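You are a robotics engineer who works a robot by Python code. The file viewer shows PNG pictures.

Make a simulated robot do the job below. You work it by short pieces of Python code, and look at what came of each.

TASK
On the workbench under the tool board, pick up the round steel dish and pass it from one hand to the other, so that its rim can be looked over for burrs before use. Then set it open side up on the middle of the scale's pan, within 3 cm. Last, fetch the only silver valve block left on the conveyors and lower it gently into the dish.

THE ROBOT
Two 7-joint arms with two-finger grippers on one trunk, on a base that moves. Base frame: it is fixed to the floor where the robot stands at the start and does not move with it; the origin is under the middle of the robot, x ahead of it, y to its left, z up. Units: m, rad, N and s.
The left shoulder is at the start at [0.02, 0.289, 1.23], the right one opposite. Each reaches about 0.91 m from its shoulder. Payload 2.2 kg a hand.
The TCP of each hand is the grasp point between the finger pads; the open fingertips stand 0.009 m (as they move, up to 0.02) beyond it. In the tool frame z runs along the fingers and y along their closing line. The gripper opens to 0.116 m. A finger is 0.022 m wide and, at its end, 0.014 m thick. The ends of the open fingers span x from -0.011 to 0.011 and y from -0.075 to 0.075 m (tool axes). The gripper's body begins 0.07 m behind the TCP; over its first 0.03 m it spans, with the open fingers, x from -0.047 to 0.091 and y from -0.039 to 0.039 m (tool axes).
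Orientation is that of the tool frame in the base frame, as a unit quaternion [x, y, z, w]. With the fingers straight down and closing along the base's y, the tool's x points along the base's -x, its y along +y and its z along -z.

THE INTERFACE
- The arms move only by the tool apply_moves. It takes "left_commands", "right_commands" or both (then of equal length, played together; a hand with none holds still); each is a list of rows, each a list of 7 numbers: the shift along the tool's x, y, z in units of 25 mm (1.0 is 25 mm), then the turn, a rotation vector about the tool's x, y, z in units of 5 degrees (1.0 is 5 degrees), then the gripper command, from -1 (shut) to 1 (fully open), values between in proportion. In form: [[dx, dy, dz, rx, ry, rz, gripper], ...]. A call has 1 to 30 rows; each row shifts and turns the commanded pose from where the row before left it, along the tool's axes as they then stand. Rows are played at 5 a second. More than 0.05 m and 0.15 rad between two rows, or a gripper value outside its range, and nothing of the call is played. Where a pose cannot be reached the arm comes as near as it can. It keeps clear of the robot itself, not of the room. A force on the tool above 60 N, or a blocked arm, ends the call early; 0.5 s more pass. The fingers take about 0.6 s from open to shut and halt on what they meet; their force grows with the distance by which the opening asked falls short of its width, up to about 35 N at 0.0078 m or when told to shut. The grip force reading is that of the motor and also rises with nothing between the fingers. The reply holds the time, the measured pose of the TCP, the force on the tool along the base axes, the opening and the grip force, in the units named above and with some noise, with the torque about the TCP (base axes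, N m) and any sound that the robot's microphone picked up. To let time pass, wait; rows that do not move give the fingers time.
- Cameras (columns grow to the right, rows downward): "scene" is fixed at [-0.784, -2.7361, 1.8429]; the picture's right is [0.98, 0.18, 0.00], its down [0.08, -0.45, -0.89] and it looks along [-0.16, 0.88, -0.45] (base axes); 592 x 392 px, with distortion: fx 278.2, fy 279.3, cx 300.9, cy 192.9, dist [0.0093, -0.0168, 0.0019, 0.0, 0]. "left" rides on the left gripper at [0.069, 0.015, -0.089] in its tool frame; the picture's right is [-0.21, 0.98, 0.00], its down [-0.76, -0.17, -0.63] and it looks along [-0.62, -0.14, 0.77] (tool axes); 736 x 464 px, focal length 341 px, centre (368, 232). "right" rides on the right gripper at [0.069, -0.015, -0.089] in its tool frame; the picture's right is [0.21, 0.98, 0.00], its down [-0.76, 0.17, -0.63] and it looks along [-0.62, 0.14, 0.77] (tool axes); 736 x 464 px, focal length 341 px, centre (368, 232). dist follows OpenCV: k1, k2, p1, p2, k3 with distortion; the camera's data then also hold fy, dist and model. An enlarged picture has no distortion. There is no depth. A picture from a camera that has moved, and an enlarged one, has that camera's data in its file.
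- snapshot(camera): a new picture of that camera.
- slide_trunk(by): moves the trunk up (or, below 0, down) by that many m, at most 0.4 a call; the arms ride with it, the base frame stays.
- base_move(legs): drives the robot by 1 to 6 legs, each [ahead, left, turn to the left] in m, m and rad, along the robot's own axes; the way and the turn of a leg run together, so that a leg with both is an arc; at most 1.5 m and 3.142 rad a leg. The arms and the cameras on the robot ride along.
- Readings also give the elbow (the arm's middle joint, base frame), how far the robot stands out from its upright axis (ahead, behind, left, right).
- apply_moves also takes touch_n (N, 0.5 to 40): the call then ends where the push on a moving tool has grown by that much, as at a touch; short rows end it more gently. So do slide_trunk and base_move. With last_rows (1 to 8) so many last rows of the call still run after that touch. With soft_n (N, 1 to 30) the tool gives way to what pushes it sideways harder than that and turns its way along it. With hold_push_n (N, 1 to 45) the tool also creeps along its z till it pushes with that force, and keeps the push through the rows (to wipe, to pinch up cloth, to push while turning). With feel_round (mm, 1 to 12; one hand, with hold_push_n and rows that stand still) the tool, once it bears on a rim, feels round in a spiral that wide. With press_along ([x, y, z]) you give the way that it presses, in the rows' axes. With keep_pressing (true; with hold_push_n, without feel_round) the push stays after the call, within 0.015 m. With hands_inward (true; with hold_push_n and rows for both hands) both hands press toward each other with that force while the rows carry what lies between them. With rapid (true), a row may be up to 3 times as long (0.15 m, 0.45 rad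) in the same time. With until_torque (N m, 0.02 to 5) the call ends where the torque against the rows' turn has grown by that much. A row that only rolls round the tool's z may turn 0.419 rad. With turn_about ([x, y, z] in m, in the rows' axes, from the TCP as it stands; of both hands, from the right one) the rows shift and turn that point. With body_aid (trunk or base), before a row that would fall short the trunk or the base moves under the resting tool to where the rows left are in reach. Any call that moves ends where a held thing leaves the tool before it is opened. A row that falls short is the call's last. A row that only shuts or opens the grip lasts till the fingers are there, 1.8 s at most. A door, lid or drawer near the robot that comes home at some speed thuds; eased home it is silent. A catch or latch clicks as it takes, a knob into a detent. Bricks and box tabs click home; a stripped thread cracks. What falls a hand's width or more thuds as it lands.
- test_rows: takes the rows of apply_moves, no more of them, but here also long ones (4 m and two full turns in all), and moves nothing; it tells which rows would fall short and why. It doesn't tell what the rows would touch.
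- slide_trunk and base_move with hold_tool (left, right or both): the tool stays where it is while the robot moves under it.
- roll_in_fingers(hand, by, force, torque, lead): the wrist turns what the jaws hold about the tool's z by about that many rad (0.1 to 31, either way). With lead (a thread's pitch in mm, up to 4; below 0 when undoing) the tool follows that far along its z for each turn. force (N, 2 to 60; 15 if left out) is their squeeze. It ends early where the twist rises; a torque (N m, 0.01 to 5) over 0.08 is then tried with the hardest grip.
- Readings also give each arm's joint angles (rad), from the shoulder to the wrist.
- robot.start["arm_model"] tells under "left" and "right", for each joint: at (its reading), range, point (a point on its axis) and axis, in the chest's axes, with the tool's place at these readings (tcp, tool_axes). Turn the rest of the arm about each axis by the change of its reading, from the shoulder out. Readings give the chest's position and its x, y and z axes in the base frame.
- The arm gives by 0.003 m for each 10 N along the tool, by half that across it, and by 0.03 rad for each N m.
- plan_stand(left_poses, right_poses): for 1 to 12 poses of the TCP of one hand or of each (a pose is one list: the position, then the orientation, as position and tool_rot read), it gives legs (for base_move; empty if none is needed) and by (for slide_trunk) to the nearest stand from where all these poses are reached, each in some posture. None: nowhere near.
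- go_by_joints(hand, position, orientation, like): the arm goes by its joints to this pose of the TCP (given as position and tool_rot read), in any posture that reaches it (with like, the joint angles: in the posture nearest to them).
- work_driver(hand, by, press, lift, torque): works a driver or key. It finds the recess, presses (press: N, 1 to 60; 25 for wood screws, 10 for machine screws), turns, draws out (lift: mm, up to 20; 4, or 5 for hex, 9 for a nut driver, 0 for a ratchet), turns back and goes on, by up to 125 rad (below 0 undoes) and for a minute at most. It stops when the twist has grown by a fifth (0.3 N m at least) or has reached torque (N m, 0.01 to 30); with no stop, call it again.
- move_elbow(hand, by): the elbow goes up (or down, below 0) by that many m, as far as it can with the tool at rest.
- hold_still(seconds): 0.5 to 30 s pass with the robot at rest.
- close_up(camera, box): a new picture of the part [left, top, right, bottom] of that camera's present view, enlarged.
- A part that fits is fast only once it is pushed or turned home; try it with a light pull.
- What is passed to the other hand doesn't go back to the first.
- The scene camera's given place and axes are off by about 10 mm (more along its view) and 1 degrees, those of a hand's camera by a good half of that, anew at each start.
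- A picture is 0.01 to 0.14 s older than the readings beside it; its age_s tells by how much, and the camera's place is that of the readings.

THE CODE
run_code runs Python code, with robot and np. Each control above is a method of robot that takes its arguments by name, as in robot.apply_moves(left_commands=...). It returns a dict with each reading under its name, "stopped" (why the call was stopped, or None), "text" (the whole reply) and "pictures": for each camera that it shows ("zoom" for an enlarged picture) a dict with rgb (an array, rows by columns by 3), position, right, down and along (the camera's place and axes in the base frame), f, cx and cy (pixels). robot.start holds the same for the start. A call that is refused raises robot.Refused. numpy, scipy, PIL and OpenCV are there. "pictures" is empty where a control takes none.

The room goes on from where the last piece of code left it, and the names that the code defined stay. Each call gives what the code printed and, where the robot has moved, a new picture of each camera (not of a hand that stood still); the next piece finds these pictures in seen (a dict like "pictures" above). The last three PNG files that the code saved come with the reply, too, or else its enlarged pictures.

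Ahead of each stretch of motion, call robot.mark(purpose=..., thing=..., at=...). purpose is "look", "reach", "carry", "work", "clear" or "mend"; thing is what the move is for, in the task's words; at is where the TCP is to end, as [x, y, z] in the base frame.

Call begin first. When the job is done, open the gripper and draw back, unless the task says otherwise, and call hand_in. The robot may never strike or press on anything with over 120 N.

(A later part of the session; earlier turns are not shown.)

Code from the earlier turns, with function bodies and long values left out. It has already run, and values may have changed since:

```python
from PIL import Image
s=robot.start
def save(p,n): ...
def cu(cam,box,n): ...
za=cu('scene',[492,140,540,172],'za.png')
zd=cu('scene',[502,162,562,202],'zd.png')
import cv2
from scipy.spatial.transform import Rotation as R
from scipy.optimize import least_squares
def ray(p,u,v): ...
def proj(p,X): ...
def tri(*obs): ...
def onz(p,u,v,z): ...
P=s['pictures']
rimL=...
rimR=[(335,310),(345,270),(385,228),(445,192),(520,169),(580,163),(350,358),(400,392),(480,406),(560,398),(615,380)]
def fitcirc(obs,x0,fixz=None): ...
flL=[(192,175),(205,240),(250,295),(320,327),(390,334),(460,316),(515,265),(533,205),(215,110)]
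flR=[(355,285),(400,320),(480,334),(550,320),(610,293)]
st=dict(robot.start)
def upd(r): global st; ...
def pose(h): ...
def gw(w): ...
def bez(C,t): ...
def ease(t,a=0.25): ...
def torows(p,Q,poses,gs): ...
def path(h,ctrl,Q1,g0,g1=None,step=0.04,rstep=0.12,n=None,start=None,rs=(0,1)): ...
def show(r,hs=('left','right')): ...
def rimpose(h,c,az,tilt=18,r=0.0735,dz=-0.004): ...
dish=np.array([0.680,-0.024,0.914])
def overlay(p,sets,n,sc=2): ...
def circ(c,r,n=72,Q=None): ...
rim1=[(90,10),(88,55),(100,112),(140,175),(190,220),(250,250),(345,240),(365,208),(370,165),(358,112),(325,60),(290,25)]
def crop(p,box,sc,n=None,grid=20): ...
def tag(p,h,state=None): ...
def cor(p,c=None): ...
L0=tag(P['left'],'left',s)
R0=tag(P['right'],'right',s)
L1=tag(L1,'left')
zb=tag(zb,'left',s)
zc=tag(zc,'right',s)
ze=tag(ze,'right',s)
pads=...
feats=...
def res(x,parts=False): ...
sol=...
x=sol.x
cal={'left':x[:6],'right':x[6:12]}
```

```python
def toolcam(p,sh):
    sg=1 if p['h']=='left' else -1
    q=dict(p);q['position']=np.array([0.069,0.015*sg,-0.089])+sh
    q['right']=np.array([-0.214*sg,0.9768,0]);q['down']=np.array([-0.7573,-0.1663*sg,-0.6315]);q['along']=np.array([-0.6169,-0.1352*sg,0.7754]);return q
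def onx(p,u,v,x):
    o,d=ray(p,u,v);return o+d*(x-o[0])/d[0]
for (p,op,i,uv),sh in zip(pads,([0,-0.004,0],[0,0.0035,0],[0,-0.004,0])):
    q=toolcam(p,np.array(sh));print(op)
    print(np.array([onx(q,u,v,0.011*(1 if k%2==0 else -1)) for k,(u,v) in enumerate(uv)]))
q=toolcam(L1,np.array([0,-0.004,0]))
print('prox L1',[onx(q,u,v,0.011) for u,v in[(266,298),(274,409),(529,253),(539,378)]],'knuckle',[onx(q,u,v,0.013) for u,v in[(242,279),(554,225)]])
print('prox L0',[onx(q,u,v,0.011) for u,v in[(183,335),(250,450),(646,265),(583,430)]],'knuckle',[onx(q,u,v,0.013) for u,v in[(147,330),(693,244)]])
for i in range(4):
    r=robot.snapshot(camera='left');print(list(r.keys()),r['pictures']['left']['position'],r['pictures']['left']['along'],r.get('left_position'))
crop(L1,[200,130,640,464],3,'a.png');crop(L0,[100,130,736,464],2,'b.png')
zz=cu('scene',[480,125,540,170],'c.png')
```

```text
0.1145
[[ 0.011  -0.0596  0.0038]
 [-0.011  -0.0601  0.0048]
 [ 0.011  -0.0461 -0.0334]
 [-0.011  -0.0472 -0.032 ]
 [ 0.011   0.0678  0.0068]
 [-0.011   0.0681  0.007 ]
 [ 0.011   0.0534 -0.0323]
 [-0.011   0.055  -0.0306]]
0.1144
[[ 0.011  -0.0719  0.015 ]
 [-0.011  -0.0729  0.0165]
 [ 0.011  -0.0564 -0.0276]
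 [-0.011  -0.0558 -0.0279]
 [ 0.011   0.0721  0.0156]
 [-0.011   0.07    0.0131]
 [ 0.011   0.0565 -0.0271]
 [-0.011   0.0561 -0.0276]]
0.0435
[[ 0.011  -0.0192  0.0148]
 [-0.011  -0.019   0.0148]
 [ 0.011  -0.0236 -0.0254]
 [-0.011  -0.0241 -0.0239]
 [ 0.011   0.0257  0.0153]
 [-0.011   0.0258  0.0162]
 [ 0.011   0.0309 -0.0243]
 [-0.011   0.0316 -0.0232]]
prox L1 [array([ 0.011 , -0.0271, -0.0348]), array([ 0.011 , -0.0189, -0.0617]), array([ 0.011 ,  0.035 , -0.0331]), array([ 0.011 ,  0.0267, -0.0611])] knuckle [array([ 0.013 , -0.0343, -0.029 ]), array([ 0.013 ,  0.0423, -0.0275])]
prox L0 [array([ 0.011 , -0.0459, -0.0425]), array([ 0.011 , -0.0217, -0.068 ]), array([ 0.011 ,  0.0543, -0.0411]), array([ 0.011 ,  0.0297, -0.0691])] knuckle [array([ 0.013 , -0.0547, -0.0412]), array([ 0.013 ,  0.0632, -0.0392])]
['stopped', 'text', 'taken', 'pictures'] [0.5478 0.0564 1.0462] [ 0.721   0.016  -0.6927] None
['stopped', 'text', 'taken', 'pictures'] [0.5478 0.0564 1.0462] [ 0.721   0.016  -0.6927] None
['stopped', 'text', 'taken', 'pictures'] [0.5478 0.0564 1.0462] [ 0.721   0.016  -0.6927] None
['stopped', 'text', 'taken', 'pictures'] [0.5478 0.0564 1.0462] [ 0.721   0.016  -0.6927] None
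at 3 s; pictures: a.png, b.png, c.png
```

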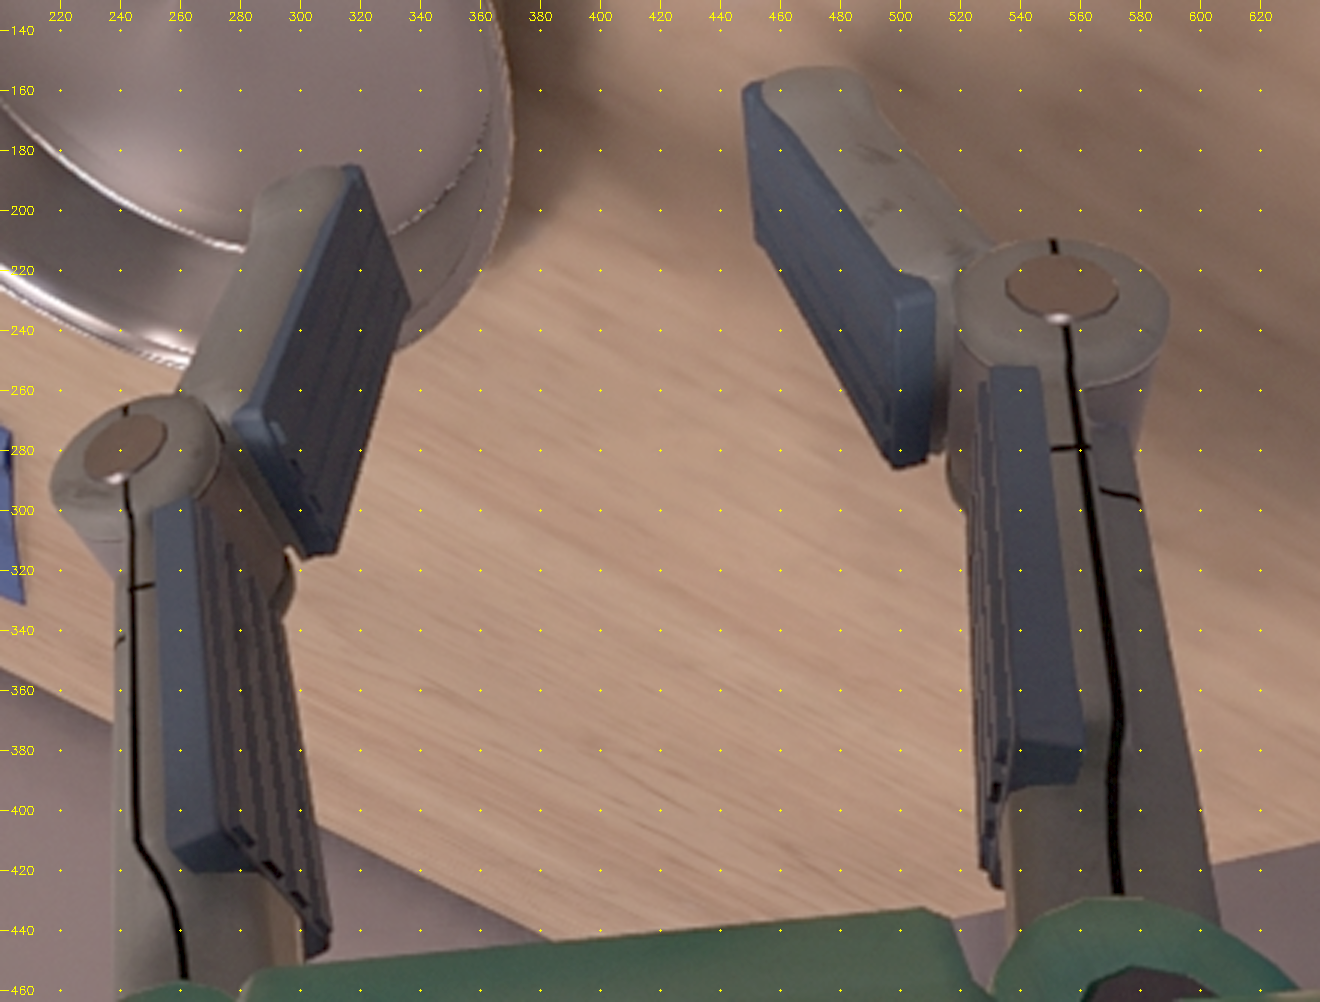

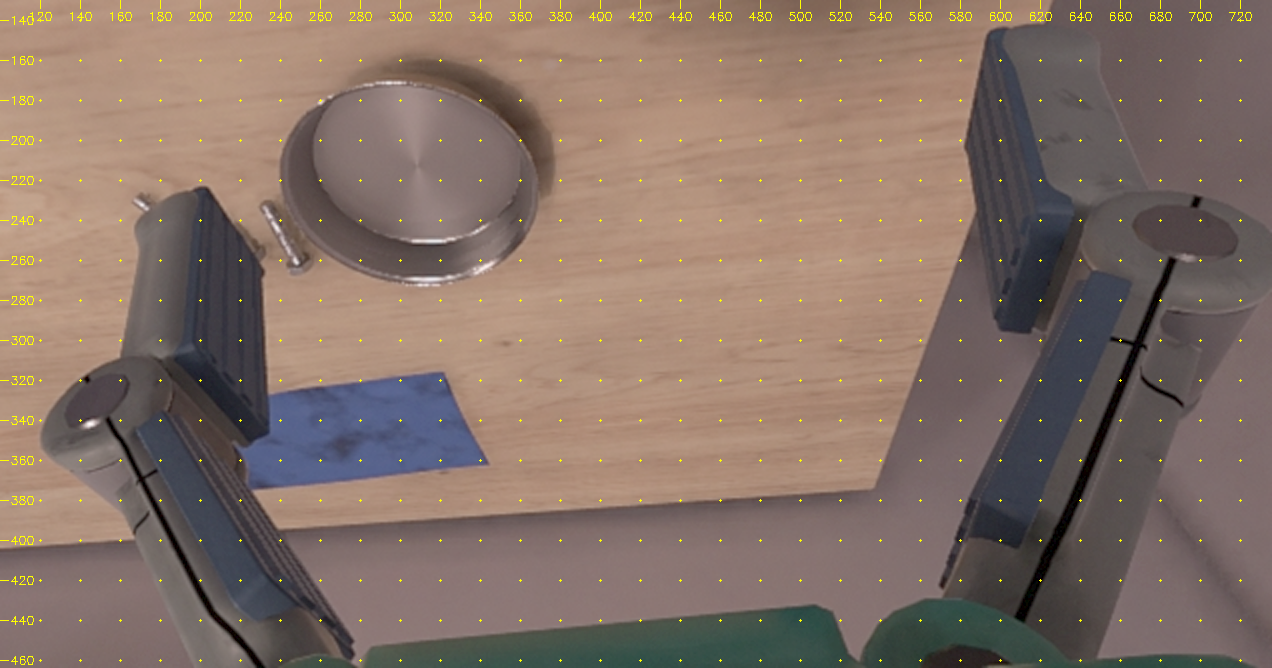

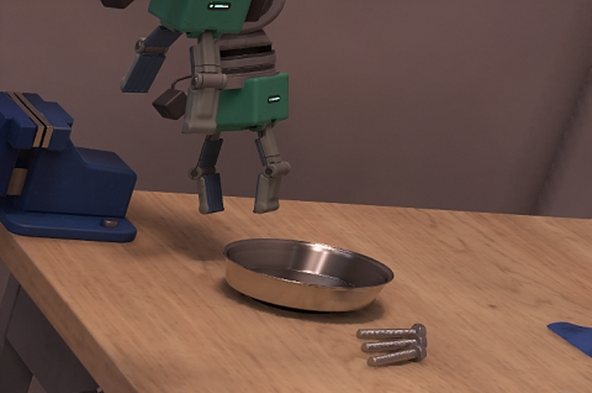

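```python
crop(zz,[100,0,420,330],3,'a.png')
R1=tag(robot.snapshot(camera='right')['pictures']['right'],'right')
crop(R1,[430,100,736,400],3,'b.png')
print(R1['position'],R1['along'])
```

```text
[ 0.2898 -0.3277  1.2566] [ 0.6155  0.1367 -0.7762]
at 3 s; pictures: a.png, b.png
```

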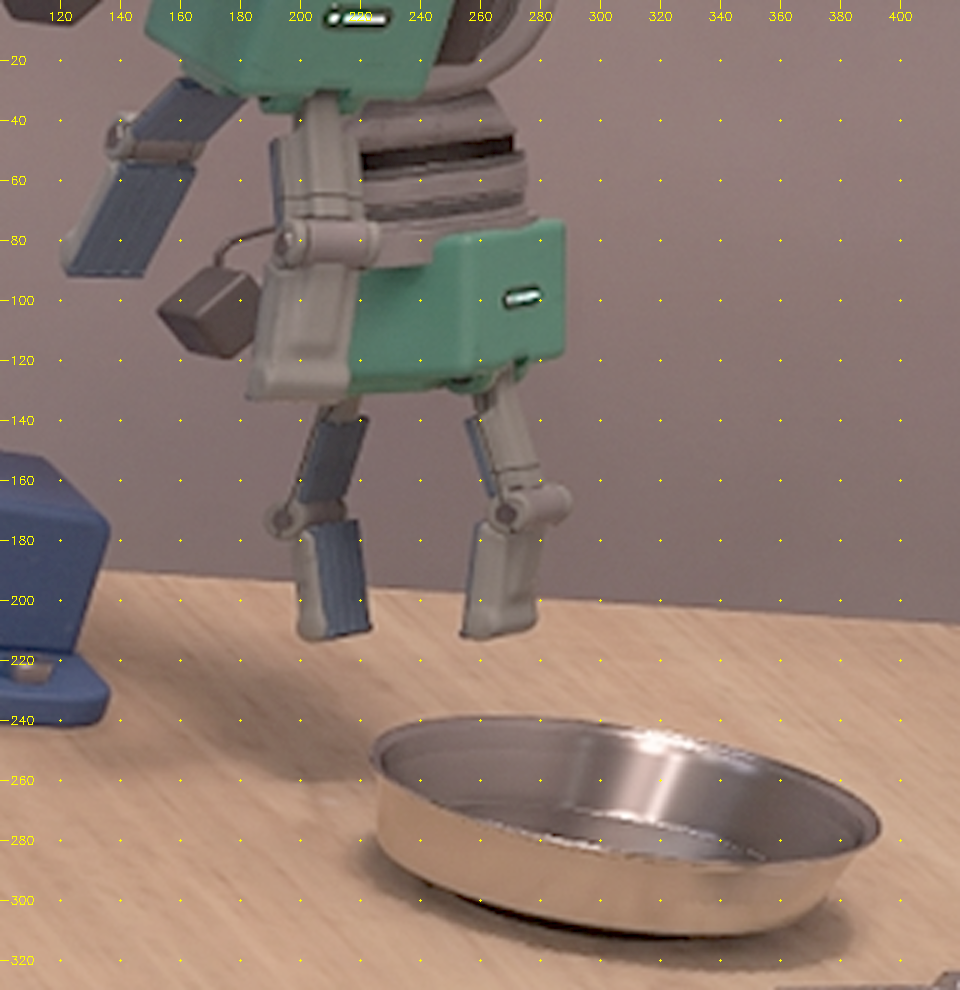

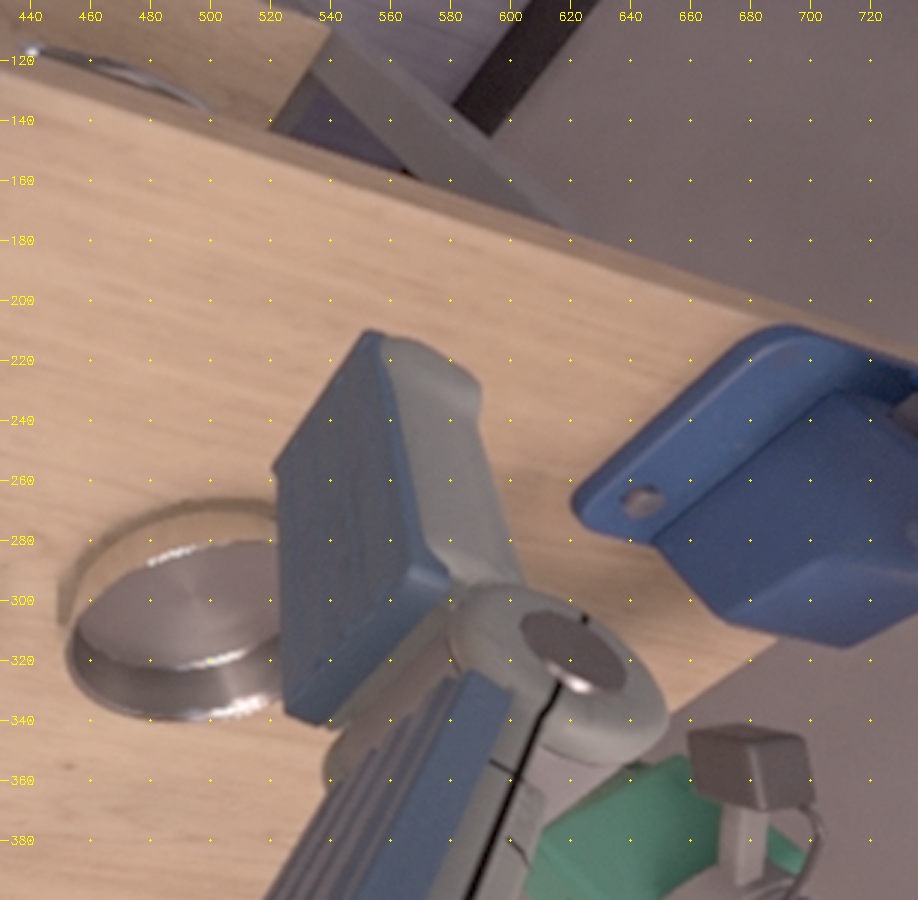

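```python
MT={'left':np.array([0.069,0.015,-0.089]),'right':np.array([0.069,-0.015,-0.089])}
def camrot(h):
    a=-MT[h]/np.linalg.norm(MT[h]); rt=np.cross(a,[0,0,1.]);rt/=np.linalg.norm(rt)
    if rt[1]<0: rt=-rt
    return np.stack([rt,np.cross(a,rt),a],1)
print(camrot('left').T)
def tag(p,h,state=None):
    p=dict(p);p['h']=h;sg=1 if h=='left' else -1
    C=np.array([[-0.2143*sg,0.9768,0],[-0.7573,-0.1662*sg,-0.6315],[-0.6169,-0.1353*sg,0.7754]]).T
    W=np.stack([p['right'],p['down'],p['along']],1)
    p['tq']=R.from_matrix(W@C.T);p['tp']=p['position']-p['tq'].apply(MT[h]);return p
L0=tag(L0,'left');L1=tag(L1,'left');R0=tag(R0,'right');R1=tag(R1,'right');zb=tag(zb,'left');zc=tag(zc,'right');ze=tag(ze,'right')
pads=[(p,)+o[1:] for p,o in zip((L0,R0,L1),pads)]
print([(p['tp'],p['tq'].as_quat()) for p in(L0,R0,L1,R1)])
def tags(p):
    p=dict(p);p['h']='scene';p['tq']=R.identity();return p
zz=tags(zz);za=tags(za);zd=tags(zd)
rimS=[(223,254),(235,242.5),(260,238.5),(300,240.5),(340,248),(375,260.5),(393,275),(380,285.5),(350,288.5),(300,283.5),(260,275),(235,264)]
sobs=[(L1,1,{4:(208.5,213),5:(224,210),6:(205,175.5),7:(219,173),0:(253,212.5),2:(257.5,175)}),(R1,0,{4:(122,92),5:(147.5,92.5),6:(141,54.5),7:(165,55),0:(182,133)})]
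feats=[[(zb,364,208),(zc,506,236),(L1,260,128)],[(zb,113,271),(zc,234,203),(za,313,286)],[(L0,322,316),(R0,421,358),(L1,204,273.5),(zz,547,326)],[(L0,344,362),(R0,402,392),(L1,208,331)],
       [(L0,76,331),(R0,198,315)],[(zc,148,167),(L1,29,8),(za,321,304)],[(zc,141,264),(L1,69,101)],[(zc,81,231),(L1,17,59)],[(L0,450,83),(R1,644.5,267),(zz,110,221)]]
def cdist(p,C,pts):
    U=proj(p,C);out=[];m=U.mean(0)
    for q in pts:
        i=np.argmin(((U-q)**2).sum(1));t=U[(i+1)%len(U)]-U[i-1];n=np.array([t[1],-t[0]]);n/=np.linalg.norm(n)
        out.append((np.array(q)-U[i])@n)
    return np.array(out)
def res(x):
    c={'left':x[:6],'right':x[6:12],'scene':x[26:32]};g=x[12:20].reshape(2,4);wt,wb=x[20:22];d=x[22:26];out=[]
    for h in c: out+=list(c[h][:3]/(0.012 if h=='scene' else 0.005))+list(c[h][3:]/(0.02 if h=='scene' else 0.01))
    out+=[(g[0,0]-0.009)/0.0015,(g[1,0]-0.0195)/0.0015,(wt-0.011)/0.001,(wb-0.011)/0.001]
    PX=lambda i:np.array([[sx*w,sy*y,z] for sy in(-1,1) for z,w,y in((g[i,0],wt,g[i,2]),(g[i,1],wb,g[i,3])) for sx in(1,-1)])
    for p,op,i,uv in pads: out+=list((proj(cor(p,c),p['tp']+p['tq'].apply(PX(i)))-uv).ravel()/1.5)
    for p,i,o in sobs:
        U=proj(cor(zz,c),p['tp']+p['tq'].apply(PX(i)))
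        for k in o: out+=list((U[k]-o[k])/2)
    for f in feats:
        ob=[(cor(p,c),u,v) for p,u,v in f];X,_=tri(*[o for o in ob if o[0]['h']!='scene'])
        for p,u,v in ob: out+=list((proj(p,X)[0]-[u,v])*(341/p['f'] if p['h']!='scene' else 0.3))
    C=circ(d[:3],d[3],1440)
    for p,pts,sg in((zb,rimL,4),(zc,rimR,4),(L1,rim1,2),(zz,rimS,2)): out+=list(cdist(cor(p,c),C,pts)/sg)
    return np.array(out)
sol=least_squares(res,np.r_[x[:26],np.zeros(6)],x_scale=0.001,diff_step=None)
x=sol.x;print(x[:6],x[6:12],x[12:22],x[22:26],x[26:],np.sqrt((sol.fun**2).mean()),np.abs(sol.fun).max(),sep='\n')
print(sol.fun.round(1))
cal={'left':x[:6],'right':x[6:12],'scene':x[26:32]}
for f in feats: print(tri(*[(cor(p),u,v) for p,u,v in f]))
print(fitcirc([(cor(zb),flL),(cor(zc),flR),(cor(L1),[(156,60),(165,110),(200,165),(240,197),(275,212),(350,193),(170,15)])],[0.68,-0.024,0.885,0.07]))
```

```text
[[-0.2124  0.9772  0.    ]
 [-0.7655 -0.1664 -0.6215]
 [-0.6073 -0.132   0.7834]]
[(array([0.5157, 0.0892, 1.146 ]), array([-0.0001,  1.    ,  0.0005,  0.0003])), (array([ 0.3586, -0.3121,  1.1672]), array([-0.0002,  1.    ,  0.0002, -0.0004])), (array([0.6288, 0.0577, 0.9665]), array([-0.2723,  0.9493, -0.1503,  0.0452])), (array([ 0.3586, -0.3125,  1.1675]), array([-0.0001,  1.    ,  0.0008, -0.0009]))]
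[ 0.0009 -0.0067  0.0023 -0.0017 -0.0033  0.0097]
[-0.0065  0.0041  0.0038 -0.0042  0.0026 -0.0026]
[ 0.0092 -0.0293  0.065   0.0511  0.0185 -0.0212  0.0227  0.028   0.0106  0.0103]
[ 0.6713 -0.0282  0.9224  0.0745]
[ 0.009   0.0017 -0.0035 -0.0199  0.0157  0.0029]
0.5064488277313323
3.3299877903038273
[ 0.2 -1.3  0.5 -0.2 -0.3  1.  -1.3  0.8  0.8 -0.4  0.3 -0.3  0.7  0.1 -0.3 -1.   0.8  0.1  0.1 -0.7 -0.4 -0.7  0.1 -0.5 -0.5 -1.1  0.4  0.   0.
 -0.2  0.3  0.3  0.5 -0.8  0.4 -0.  -0.3  0.9 -0.1 -1.1  0.8  3.3  0.3 -0.8 -0.7 -0.  -0.1 -0.2  0.3 -0.6  0.1  0.1 -0.3  0.2  0.4  0.6 -0.2 -0.9
 -0.3  0.1 -0.5 -0.4  0.   0.4  0.4 -0.3 -0.2  0.8 -0.5 -0.1  0.6  0.1 -0.3  0.2  0.   0.5 -0.4  0.5 -0.2  0.1  0.3  0.1  0.3 -0.2 -0.2 -0.1  0.3
  0.5  0.3  0.6  0.  -0.3  0.2  0.4  0.1 -0.1 -0.2 -0.6 -0.   0.3  0.1 -0.2 -0.4 -0.  -0.1 -0.3 -0.1  0.3  0.2  0.1  0.5  0.4  0.2 -1.1 -0.2  0.6
 -0.3  0.3 -0.1  0.5  0.2 -0.4  0.  -0.1 -0.3  0.3 -0.4  0.5 -0.  -0.  -0.1  0.1  0.  -0.1 -0.2  0.3  0.1 -0.4 -0.2  0.2 -0.6  0.5  0.5  0.3  0.3
 -0.   0.   0.2 -0.1  0.2 -0.2 -0.1  0.7  0.3  0.2 -0.   0.3  0.7  0.3  0.3 -0.4  0.2  0.3  0.4  0.4  0.1  0.1  0.1 -0.   0.1 -1.1  0.7 -0.9 -0.9
 -0.5 -0.  -0.1  0.4 -0.1 -1.3 -0.3  0.8  0.   0.7  0.1 -0.1 -0.1  0.3 -0.1 -0.4 -0.5 -0.3 -0.7 -0.2]
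(array([ 0.6721, -0.0281,  0.8924]), [0.0005763496559140832, 0.0003200773721766132, 0.00032044578062405296])
(array([ 0.6838, -0.138 ,  0.8854]), [0.0007441765547617886, 0.0002783159718286917, 0.0005620800802097712])
(array([ 0.8843, -0.0809,  0.882 ]), [0.0007065530972540285, 0.0008284797266577025, 0.00017999583486496832, 0.0004902909711195585])
(array([ 1.0252, -0.081 ,  0.8845]), [0.0018577222578159403, 0.001293052082178051, 0.0005805999901705183])
(array([ 0.823 , -0.5008,  0.8879]), [0.0008102341848624709, 0.0008102341848622746])
(array([ 0.6711, -0.1773,  0.8859]), [0.0002831418683226209, 0.0006979024458535391, 0.0009084003122746535])
(array([ 0.7222, -0.1658,  0.8907]), [0.00012786783490216603, 0.00012786783490218432])
(array([ 0.7065, -0.1954,  0.8914]), [0.00021725191152764277, 0.00021725191152779407])
(array([0.5546, 0.1515, 0.9002]), [0.0004633528694145728, 0.001275600710081758, 0.0015053781588540889])
(array([ 0.6717, -0.0284,  0.8936,  0.0628]), np.float64(0.001191513254002137))
at 3 s; pictures: none, as the robot has not moved
```

```python
dish=np.array([0.6715,-0.0283,0.9224]);RR=0.0745
def rimpose(h,c,az,tilt=30,r=0.0665,dz=-0.0205,Qd=None):
    az=np.radians(az);t=np.radians(tilt)
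    e=np.array([np.cos(az),np.sin(az),0]);up=np.array([0,0,1.])
    z=-np.sin(t)*e-np.cos(t)*up; y=np.cos(t)*e-np.sin(t)*up
    if h=='right': y=-y
    Qd=Qd or R.identity()
    return np.array(c)+Qd.apply(r*e+dz*up-0.018*z),Qd*R.from_matrix(np.stack([np.cross(y,z),y,z],1)),Qd.apply(np.sin(0.31)*e+np.cos(0.31)*up)
def snap(h):
    p=robot.snapshot(camera=h)['pictures'][h]
    return cor(tags(p) if h=='scene' else tag(p,h))
def zoom(h,box,n):
    p=cu(h,box,n); return cor(tags(p) if h=='scene' else tag(p,h))
def pose(h):
    p=snap(h);return p['tp'],p['tq']
pg,Qg,wd=rimpose('left',dish,122)
rows=path('left',[pg+0.028*wd,pg],Qg,gw(0.045),gw(0.022),n=8,rs=(0,0.7))
print(pg,pose('left')[0])
robot.mark(purpose='reach',thing='round steel dish',at=pg.tolist())
r=upd(robot.apply_moves(left_commands=rows,touch_n=6)); show(r,['left'])
L2=snap('left');print(L2['tp'])
overlay(L2,[(circ(dish,RR),(0,255,0)),(circ(dish-[0,0,0.029],0.063),(255,255,0))],'o.png',1)
z=zoom('scene',[480,130,540,170],'c.png')
```

```text
[0.6315 0.0357 0.9175] [0.6288 0.0577 0.9665]
t 5.5 stopped None base [-0.0024, -0.0007, 0.002]
left position=[0.6327, 0.0341, 0.92] tool_rot=[-0.267, 0.929, -0.248, 0.068] contact_force=[-0.2, -0.3, -0.2] wrist_torque=[0.01, -0.02, -0.02] opening=0.0206 grip_force=0.1 joint angles=[1.929, -0.026, 0.449, 1.314, -0.021, -0.304, 0.696] elbow=[0.3691, 0.2665, 1.3307]
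[0.6328 0.0358 0.9187]
at 5 s; pictures: scene, left, o.png, c.png
```

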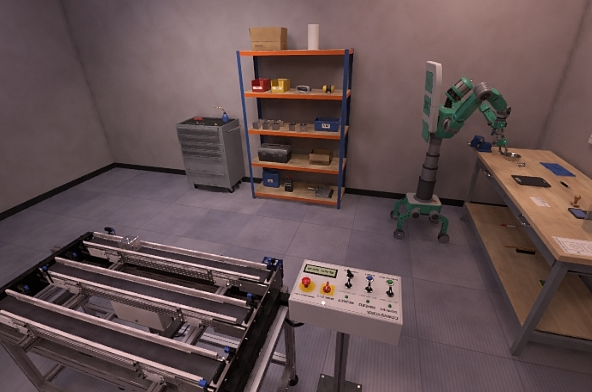

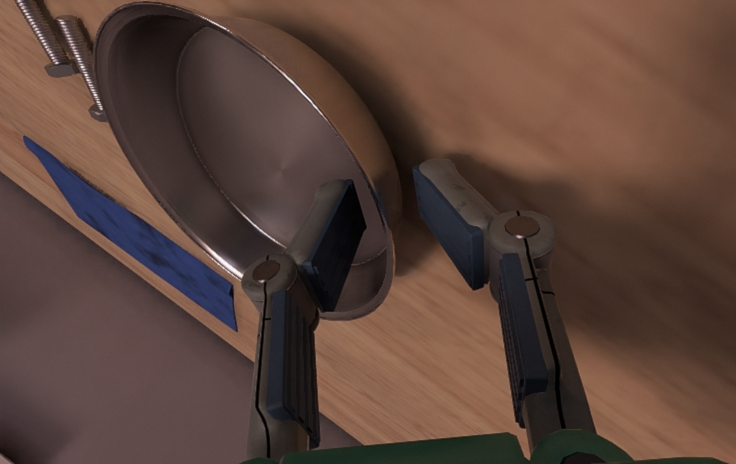

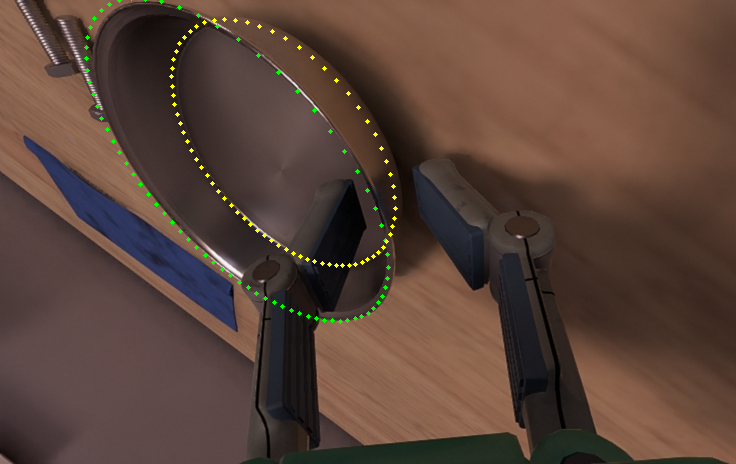

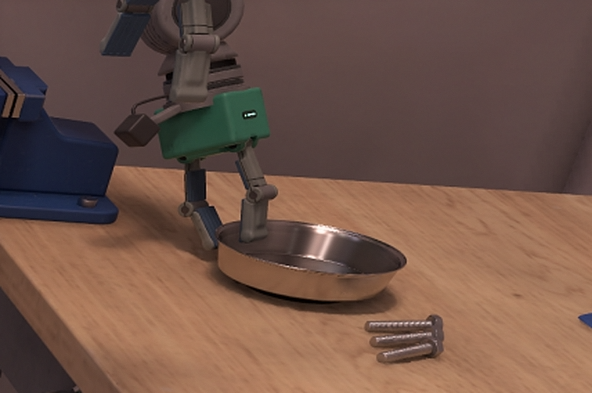

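```python
r=upd(robot.apply_moves(left_commands=[[0,0,0,0,0,0,-1],[0,0,0,0,0,0,-1]])); show(r,['left'])
L3=snap('left');print(L3['tp'])
overlay(L3,[(circ(dish,RR),(0,255,0)),(circ(dish-[0,0,0.029],0.063),(255,255,0))],'o.png',2)
z=zoom('scene',[480,130,540,170],'c.png')
```

```text
t 6.5 stopped None base [-0.0024, -0.0007, 0.002]
left position=[0.6334, 0.0338, 0.92] tool_rot=[-0.264, 0.93, -0.247, 0.072] contact_force=[-0.4, -1.3, 0.6] wrist_torque=[0.01, -0.08, -0.06] opening=0.0022 grip_force=33.5 joint angles=[1.934, -0.03, 0.447, 1.321, -0.023, -0.291, 0.696] elbow=[0.3693, 0.2653, 1.3348]
[0.6321 0.0339 0.9195]
at 6 s; pictures: scene, left, o.png, c.png
```

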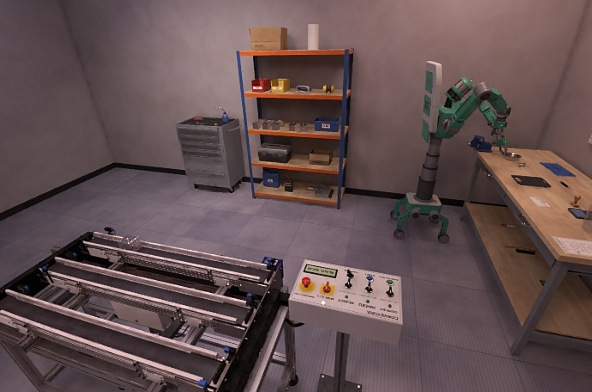

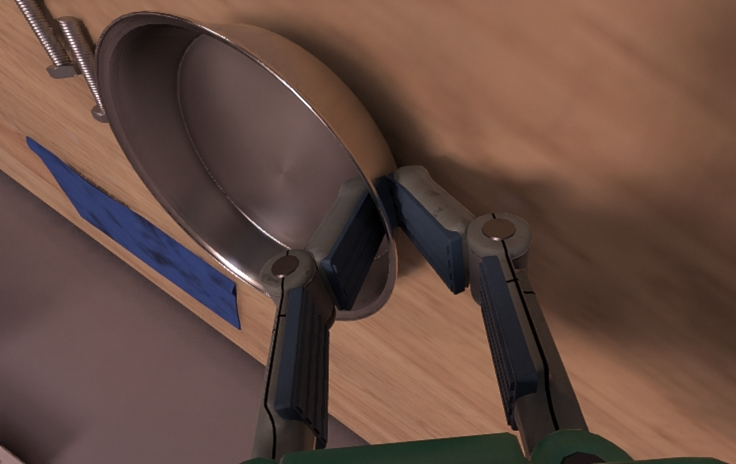

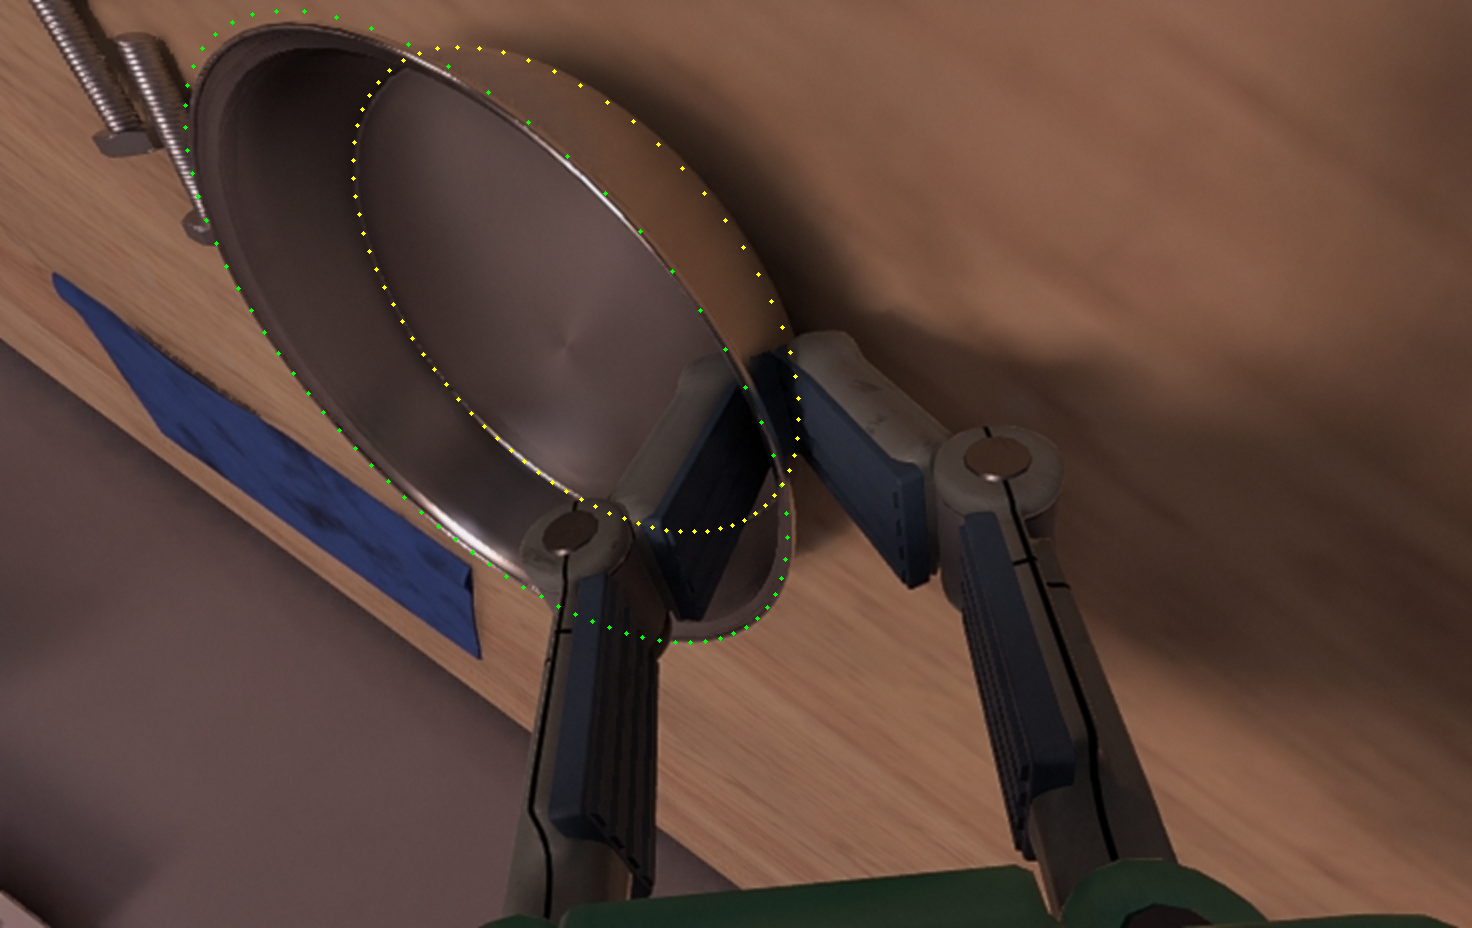

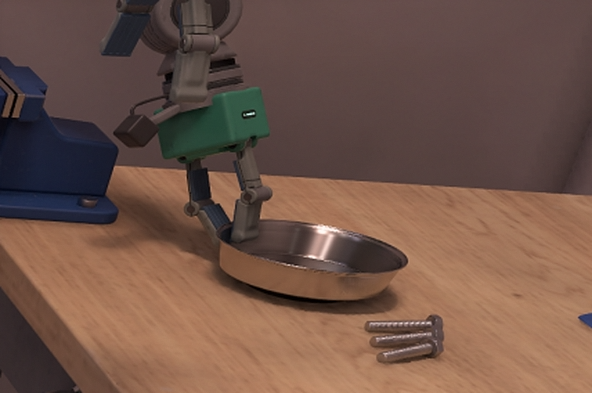

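```python
H=np.array([0.57,-0.14,1.0])
pl,Ql,_=rimpose('left',H,105)
pr,Qr,wr=rimpose('right',H,-105)
p0,_=pose('left')
n=12
rl=path('left',[p0+[0,0,0.085],pl],Ql,-1,n=n)
rr=path('right',[pr+0.15*wr,pr+0.06*wr],Qr,1,gw(0.04),n=n)
t=robot.test_rows(left_commands=rl,right_commands=rr)['text'];print(t,pl,pr)
assert 'every row' in t
robot.mark(purpose='carry',thing='round steel dish',at=pl.tolist())
r=upd(robot.apply_moves(left_commands=rl,right_commands=rr)); show(r)
L4=snap('left');R4=snap('right');print(L4['tp'],R4['tp'])
overlay(L4,[(circ(H,RR),(0,255,0))],'a.png',2)
overlay(R4,[(circ(H,RR),(0,255,0))],'b.png',2)
S4=zoom('scene',[475,115,535,155],'c.png')
```

```text
every row is in reach [ 0.5505 -0.0671  0.9951] [ 0.5505 -0.2129  0.9951]
t 9.9 stopped None base [-0.0024, -0.0007, 0.002]
left position=[0.5529, -0.0649, 0.996] tool_rot=[-0.131, 0.957, -0.257, 0.028] contact_force=[-0.1, 0.2, -3.0] wrist_torque=[0.19, 0.06, 0.01] opening=0.0022 grip_force=33.1 joint angles=[2.114, -0.117, 0.59, 1.468, -0.031, -0.386, 0.646] elbow=[0.3429, 0.2304, 1.3917]
right position=[0.5433, -0.2294, 1.0526] tool_rot=[0.128, 0.958, 0.256, 0.035] contact_force=[1.0, -0.2, -0.3] wrist_torque=[0.02, 0.0, -0.01] opening=0.0384 grip_force=0.1 joint angles=[2.285, 0.62, 0.534, 1.773, -0.499, -0.611, 0.56] elbow=[0.2719, -0.4861, 1.4086]
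[ 0.551  -0.065   0.9965] [ 0.544  -0.2288  1.0535]
at 10 s; pictures: scene, right, left, a.png, b.png, c.png
```

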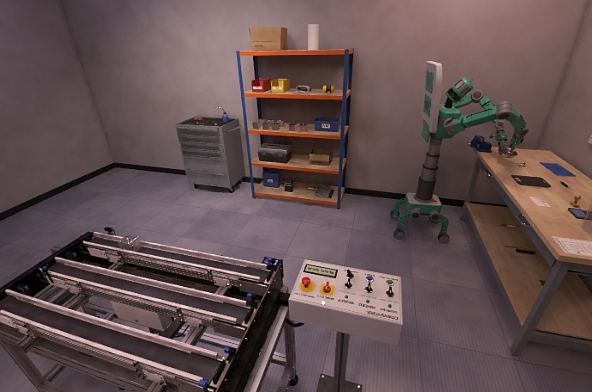

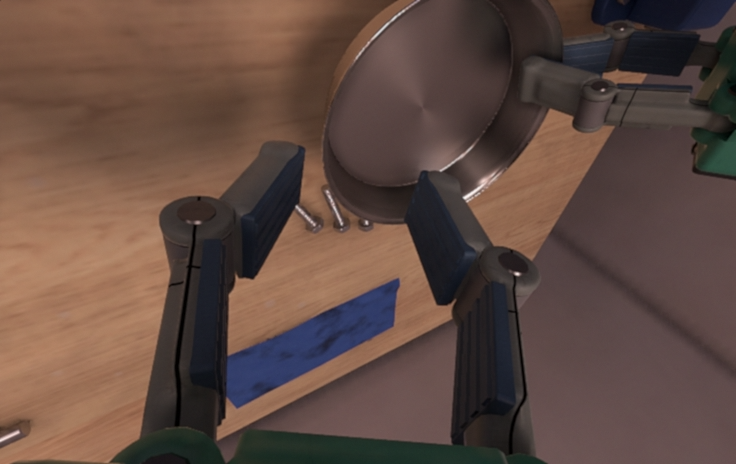

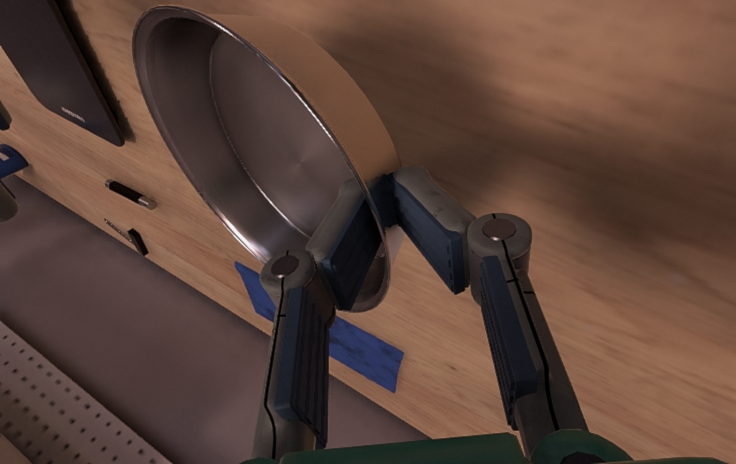

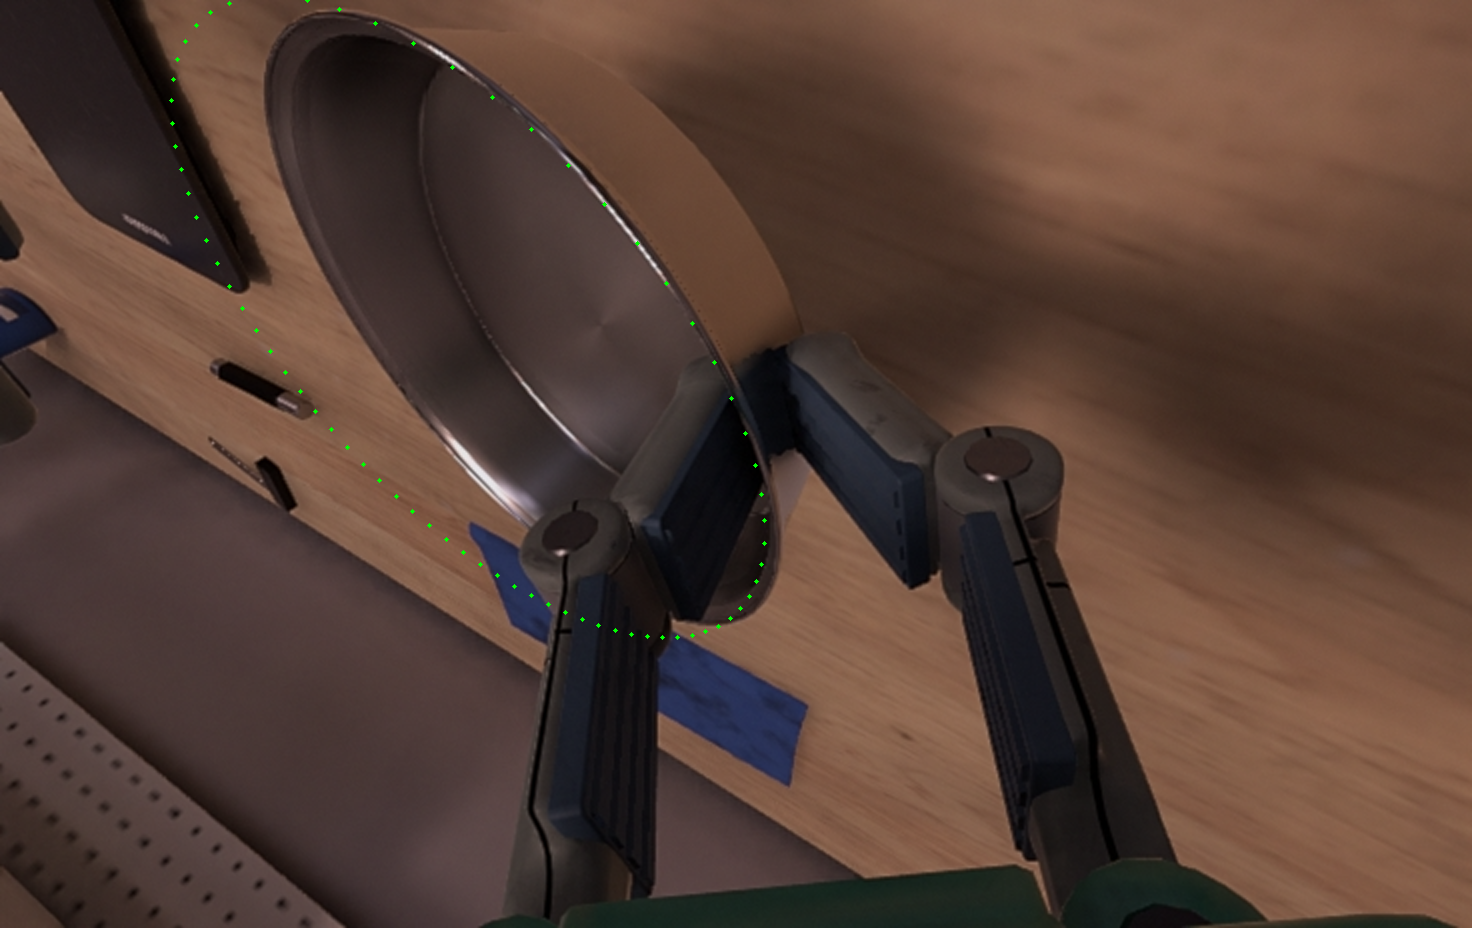

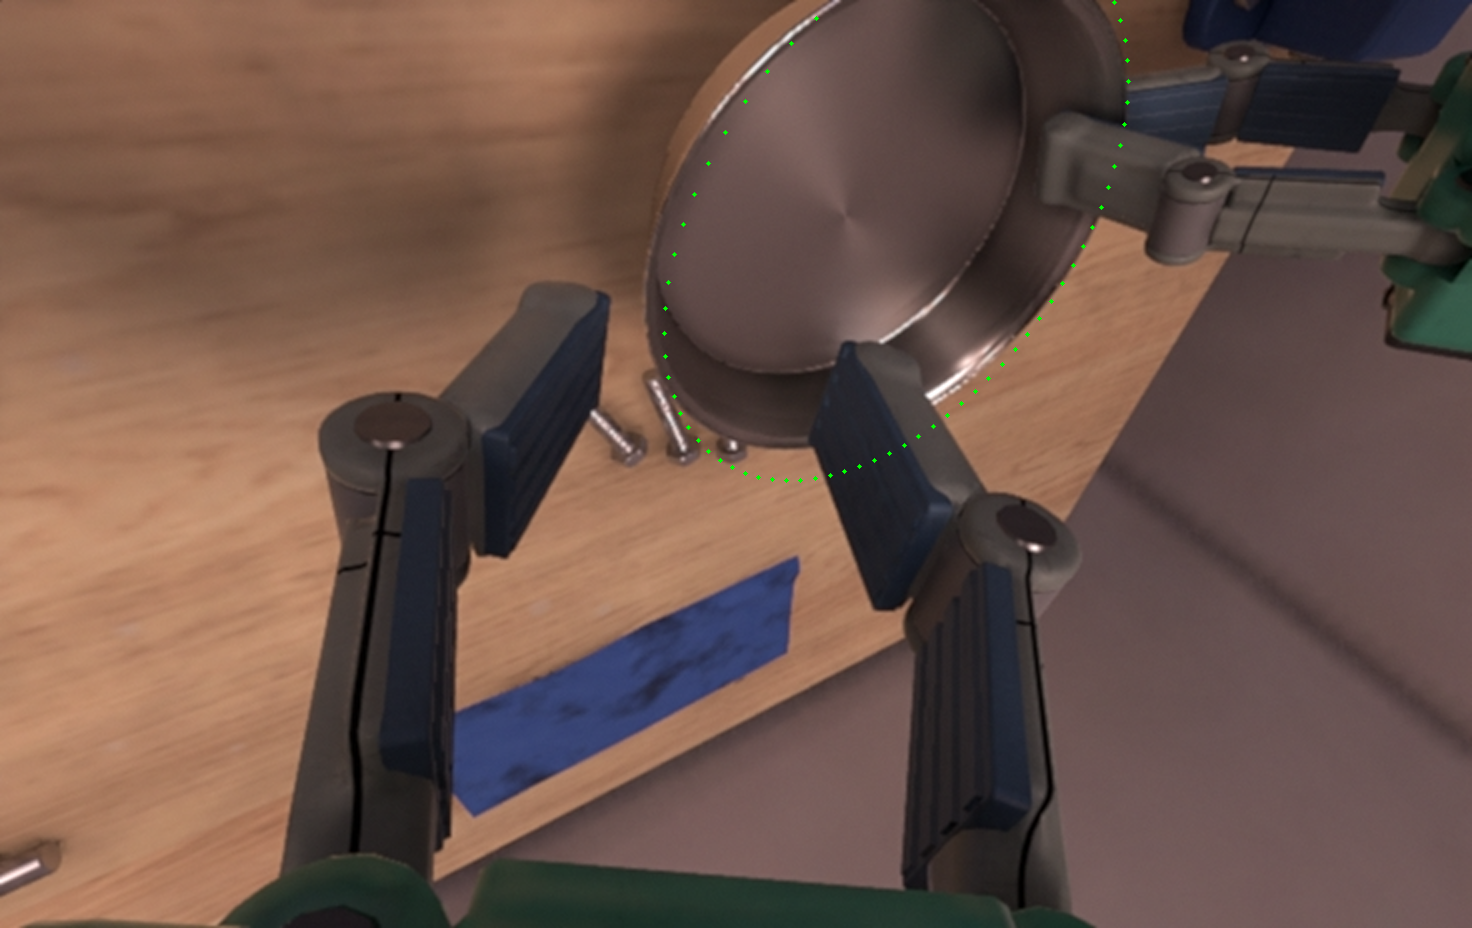

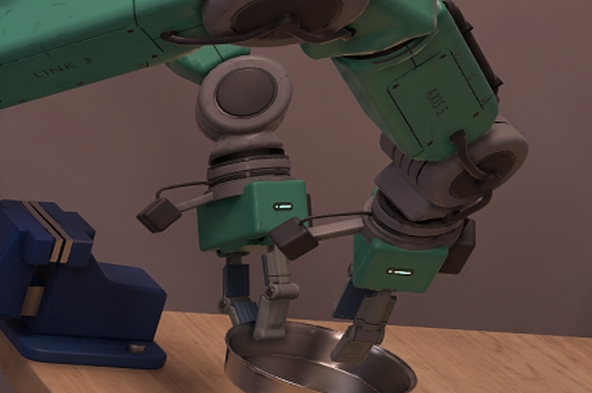

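```python
def fitdish(obs,cents,x0):
    def res(x):
        Q=R.from_rotvec([x[3],x[4],0]);C=circ(x[:3],RR,1440,Q);out=[]
        for p,pts in obs: out+=list(cdist(p,C,pts))
        for p,uv in cents: out+=list(proj(p,x[:3]+Q.apply([0,0,-0.0297]))[0]-uv)
        return np.array(out)
    so=least_squares(res,np.r_[x0,0.1,0],x_scale=[.001]*3+[.01]*2)
    print('fit',so.x[:3],np.degrees(so.x[3:]),'rms',np.sqrt((so.fun**2).mean()))
    return so.x[:3],R.from_rotvec([so.x[3],so.x[4],0])
a=np.array([(265,100),(280,40),(335,10),(410,37),(500,93),(600,190),(690,310),(760,440),(780,545),(760,605),(710,625),(515,520),(440,440),(370,350),(300,225)])/2
b=np.array([(830,2),(760,55),(700,130),(660,215),(645,300),(665,390),(720,435),(790,447),(940,397),(1020,335),(1090,235),(1127,90),(1110,25)])/2
c4,Qd4=fitdish([(L4,a),(R4,b)],[(L4,(301,163.5)),(R4,(423.5,108.5))],H)
fitdish([(L4,a)],[(L4,(301,163.5))],H);fitdish([(R4,b)],[(R4,(423.5,108.5))],H)
S4=zoom('scene',[480,130,540,170],'c.png')
overlay(S4,[(circ(c4,RR,72,Qd4),(0,255,0))],'c.png',2)
z=zoom('left',[110,0,610,315],'a.png')
```

```text
fit [ 0.5736 -0.1366  0.9887] [7.3233 3.2056] rms 1.2507531856368626
fit [ 0.5733 -0.1369  0.9883] [7.4226 3.3474] rms 0.6620472415475657
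fit [ 0.5747 -0.137   0.989 ] [8.0613 3.5718] rms 0.7087280672442424
at 10 s; pictures: c.png, a.png
```

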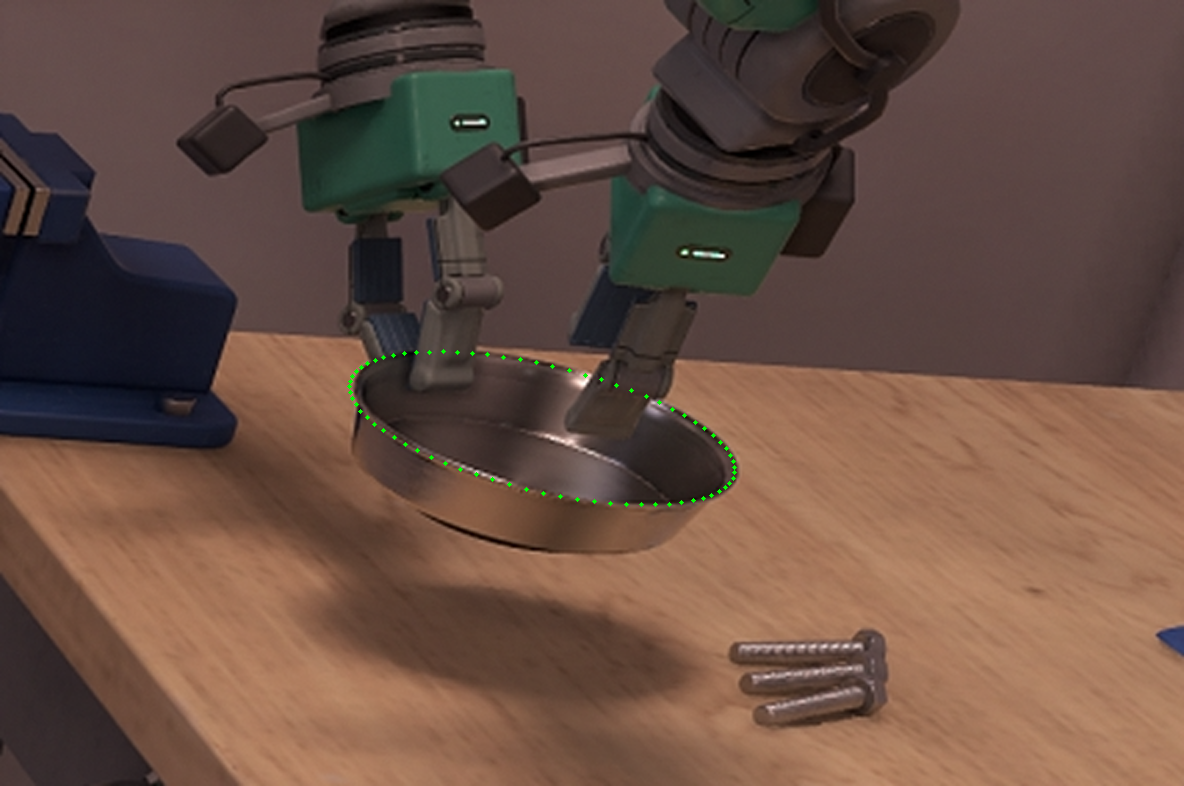

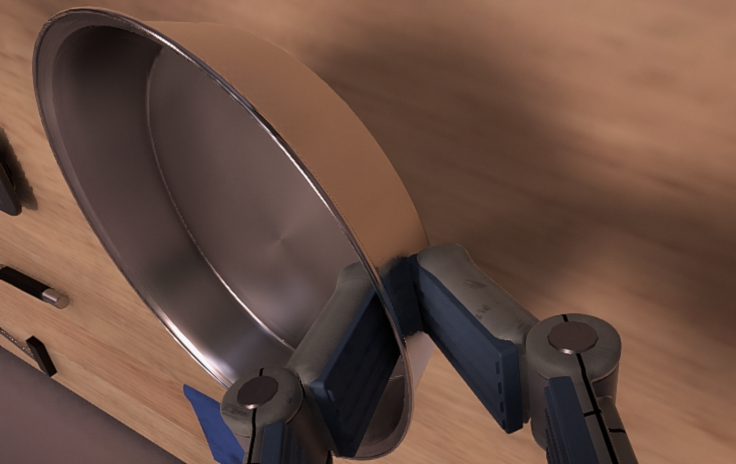

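```python
pL,QL=pose('left');tip=pL+QL.apply([0,0,0.018]);D=Qd4.inv()
pL2=tip+D.apply(pL-tip);QL2=D*QL;c5=tip+D.apply(c4-tip)
pr,Qr,wr=rimpose('right',c5,-105,tilt=37,r=0.066,dz=-0.022)
rl=path('left',[pL2],QL2,-1,n=4)+[[0,0,0,0,0,0,-1]]*5
rr=path('right',[pr+0.035*wr,pr],Qr,gw(0.04),gw(0.026),n=9,rs=(0,0.7))
t=robot.test_rows(left_commands=rl,right_commands=rr)['text'];print(t,c5,pr)
assert 'every row' in t
robot.mark(purpose='reach',thing='round steel dish',at=pr.tolist())
r=upd(robot.apply_moves(left_commands=rl,right_commands=rr,touch_n=6)); show(r)
L5=snap('left');R5=snap('right');print(L5['tp'],pL2,R5['tp'])
overlay(L5,[(circ(c5,RR),(0,255,0))],'a.png',2)
overlay(R5,[(circ(c5,RR),(0,255,0))],'b.png',2)
S5=zoom('scene',[480,130,540,170],'c.png')
```

```text
every row is in reach [ 0.5729 -0.1351  0.9978] [ 0.553  -0.2093  0.9902]
t 13.2 stopped None base [-0.0024, -0.0007, 0.002]
left position=[0.5515, -0.0645, 0.9952] tool_rot=[-0.125, 0.937, -0.322, 0.049] contact_force=[1.2, -0.1, -2.7] wrist_torque=[0.21, 0.09, -0.02] opening=0.0022 grip_force=33.6 joint angles=[2.056, -0.003, 0.665, 1.55, -0.054, -0.232, 0.552] elbow=[0.351, 0.2682, 1.3807]
right position=[0.5521, -0.2086, 0.9882] tool_rot=[0.124, 0.94, 0.314, 0.039] contact_force=[-0.6, 0.6, 0.7] wrist_torque=[0.0, 0.01, 0.01] opening=0.0255 grip_force=0.0 joint angles=[2.066, 0.661, 0.627, 1.731, -0.464, -0.48, 0.429] elbow=[0.2944, -0.4996, 1.3529]
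[ 0.5507 -0.0628  0.9941] [ 0.5502 -0.0631  0.9951] [ 0.5534 -0.209   0.9891]
at 13 s; pictures: scene, right, left, a.png, b.png, c.png
```

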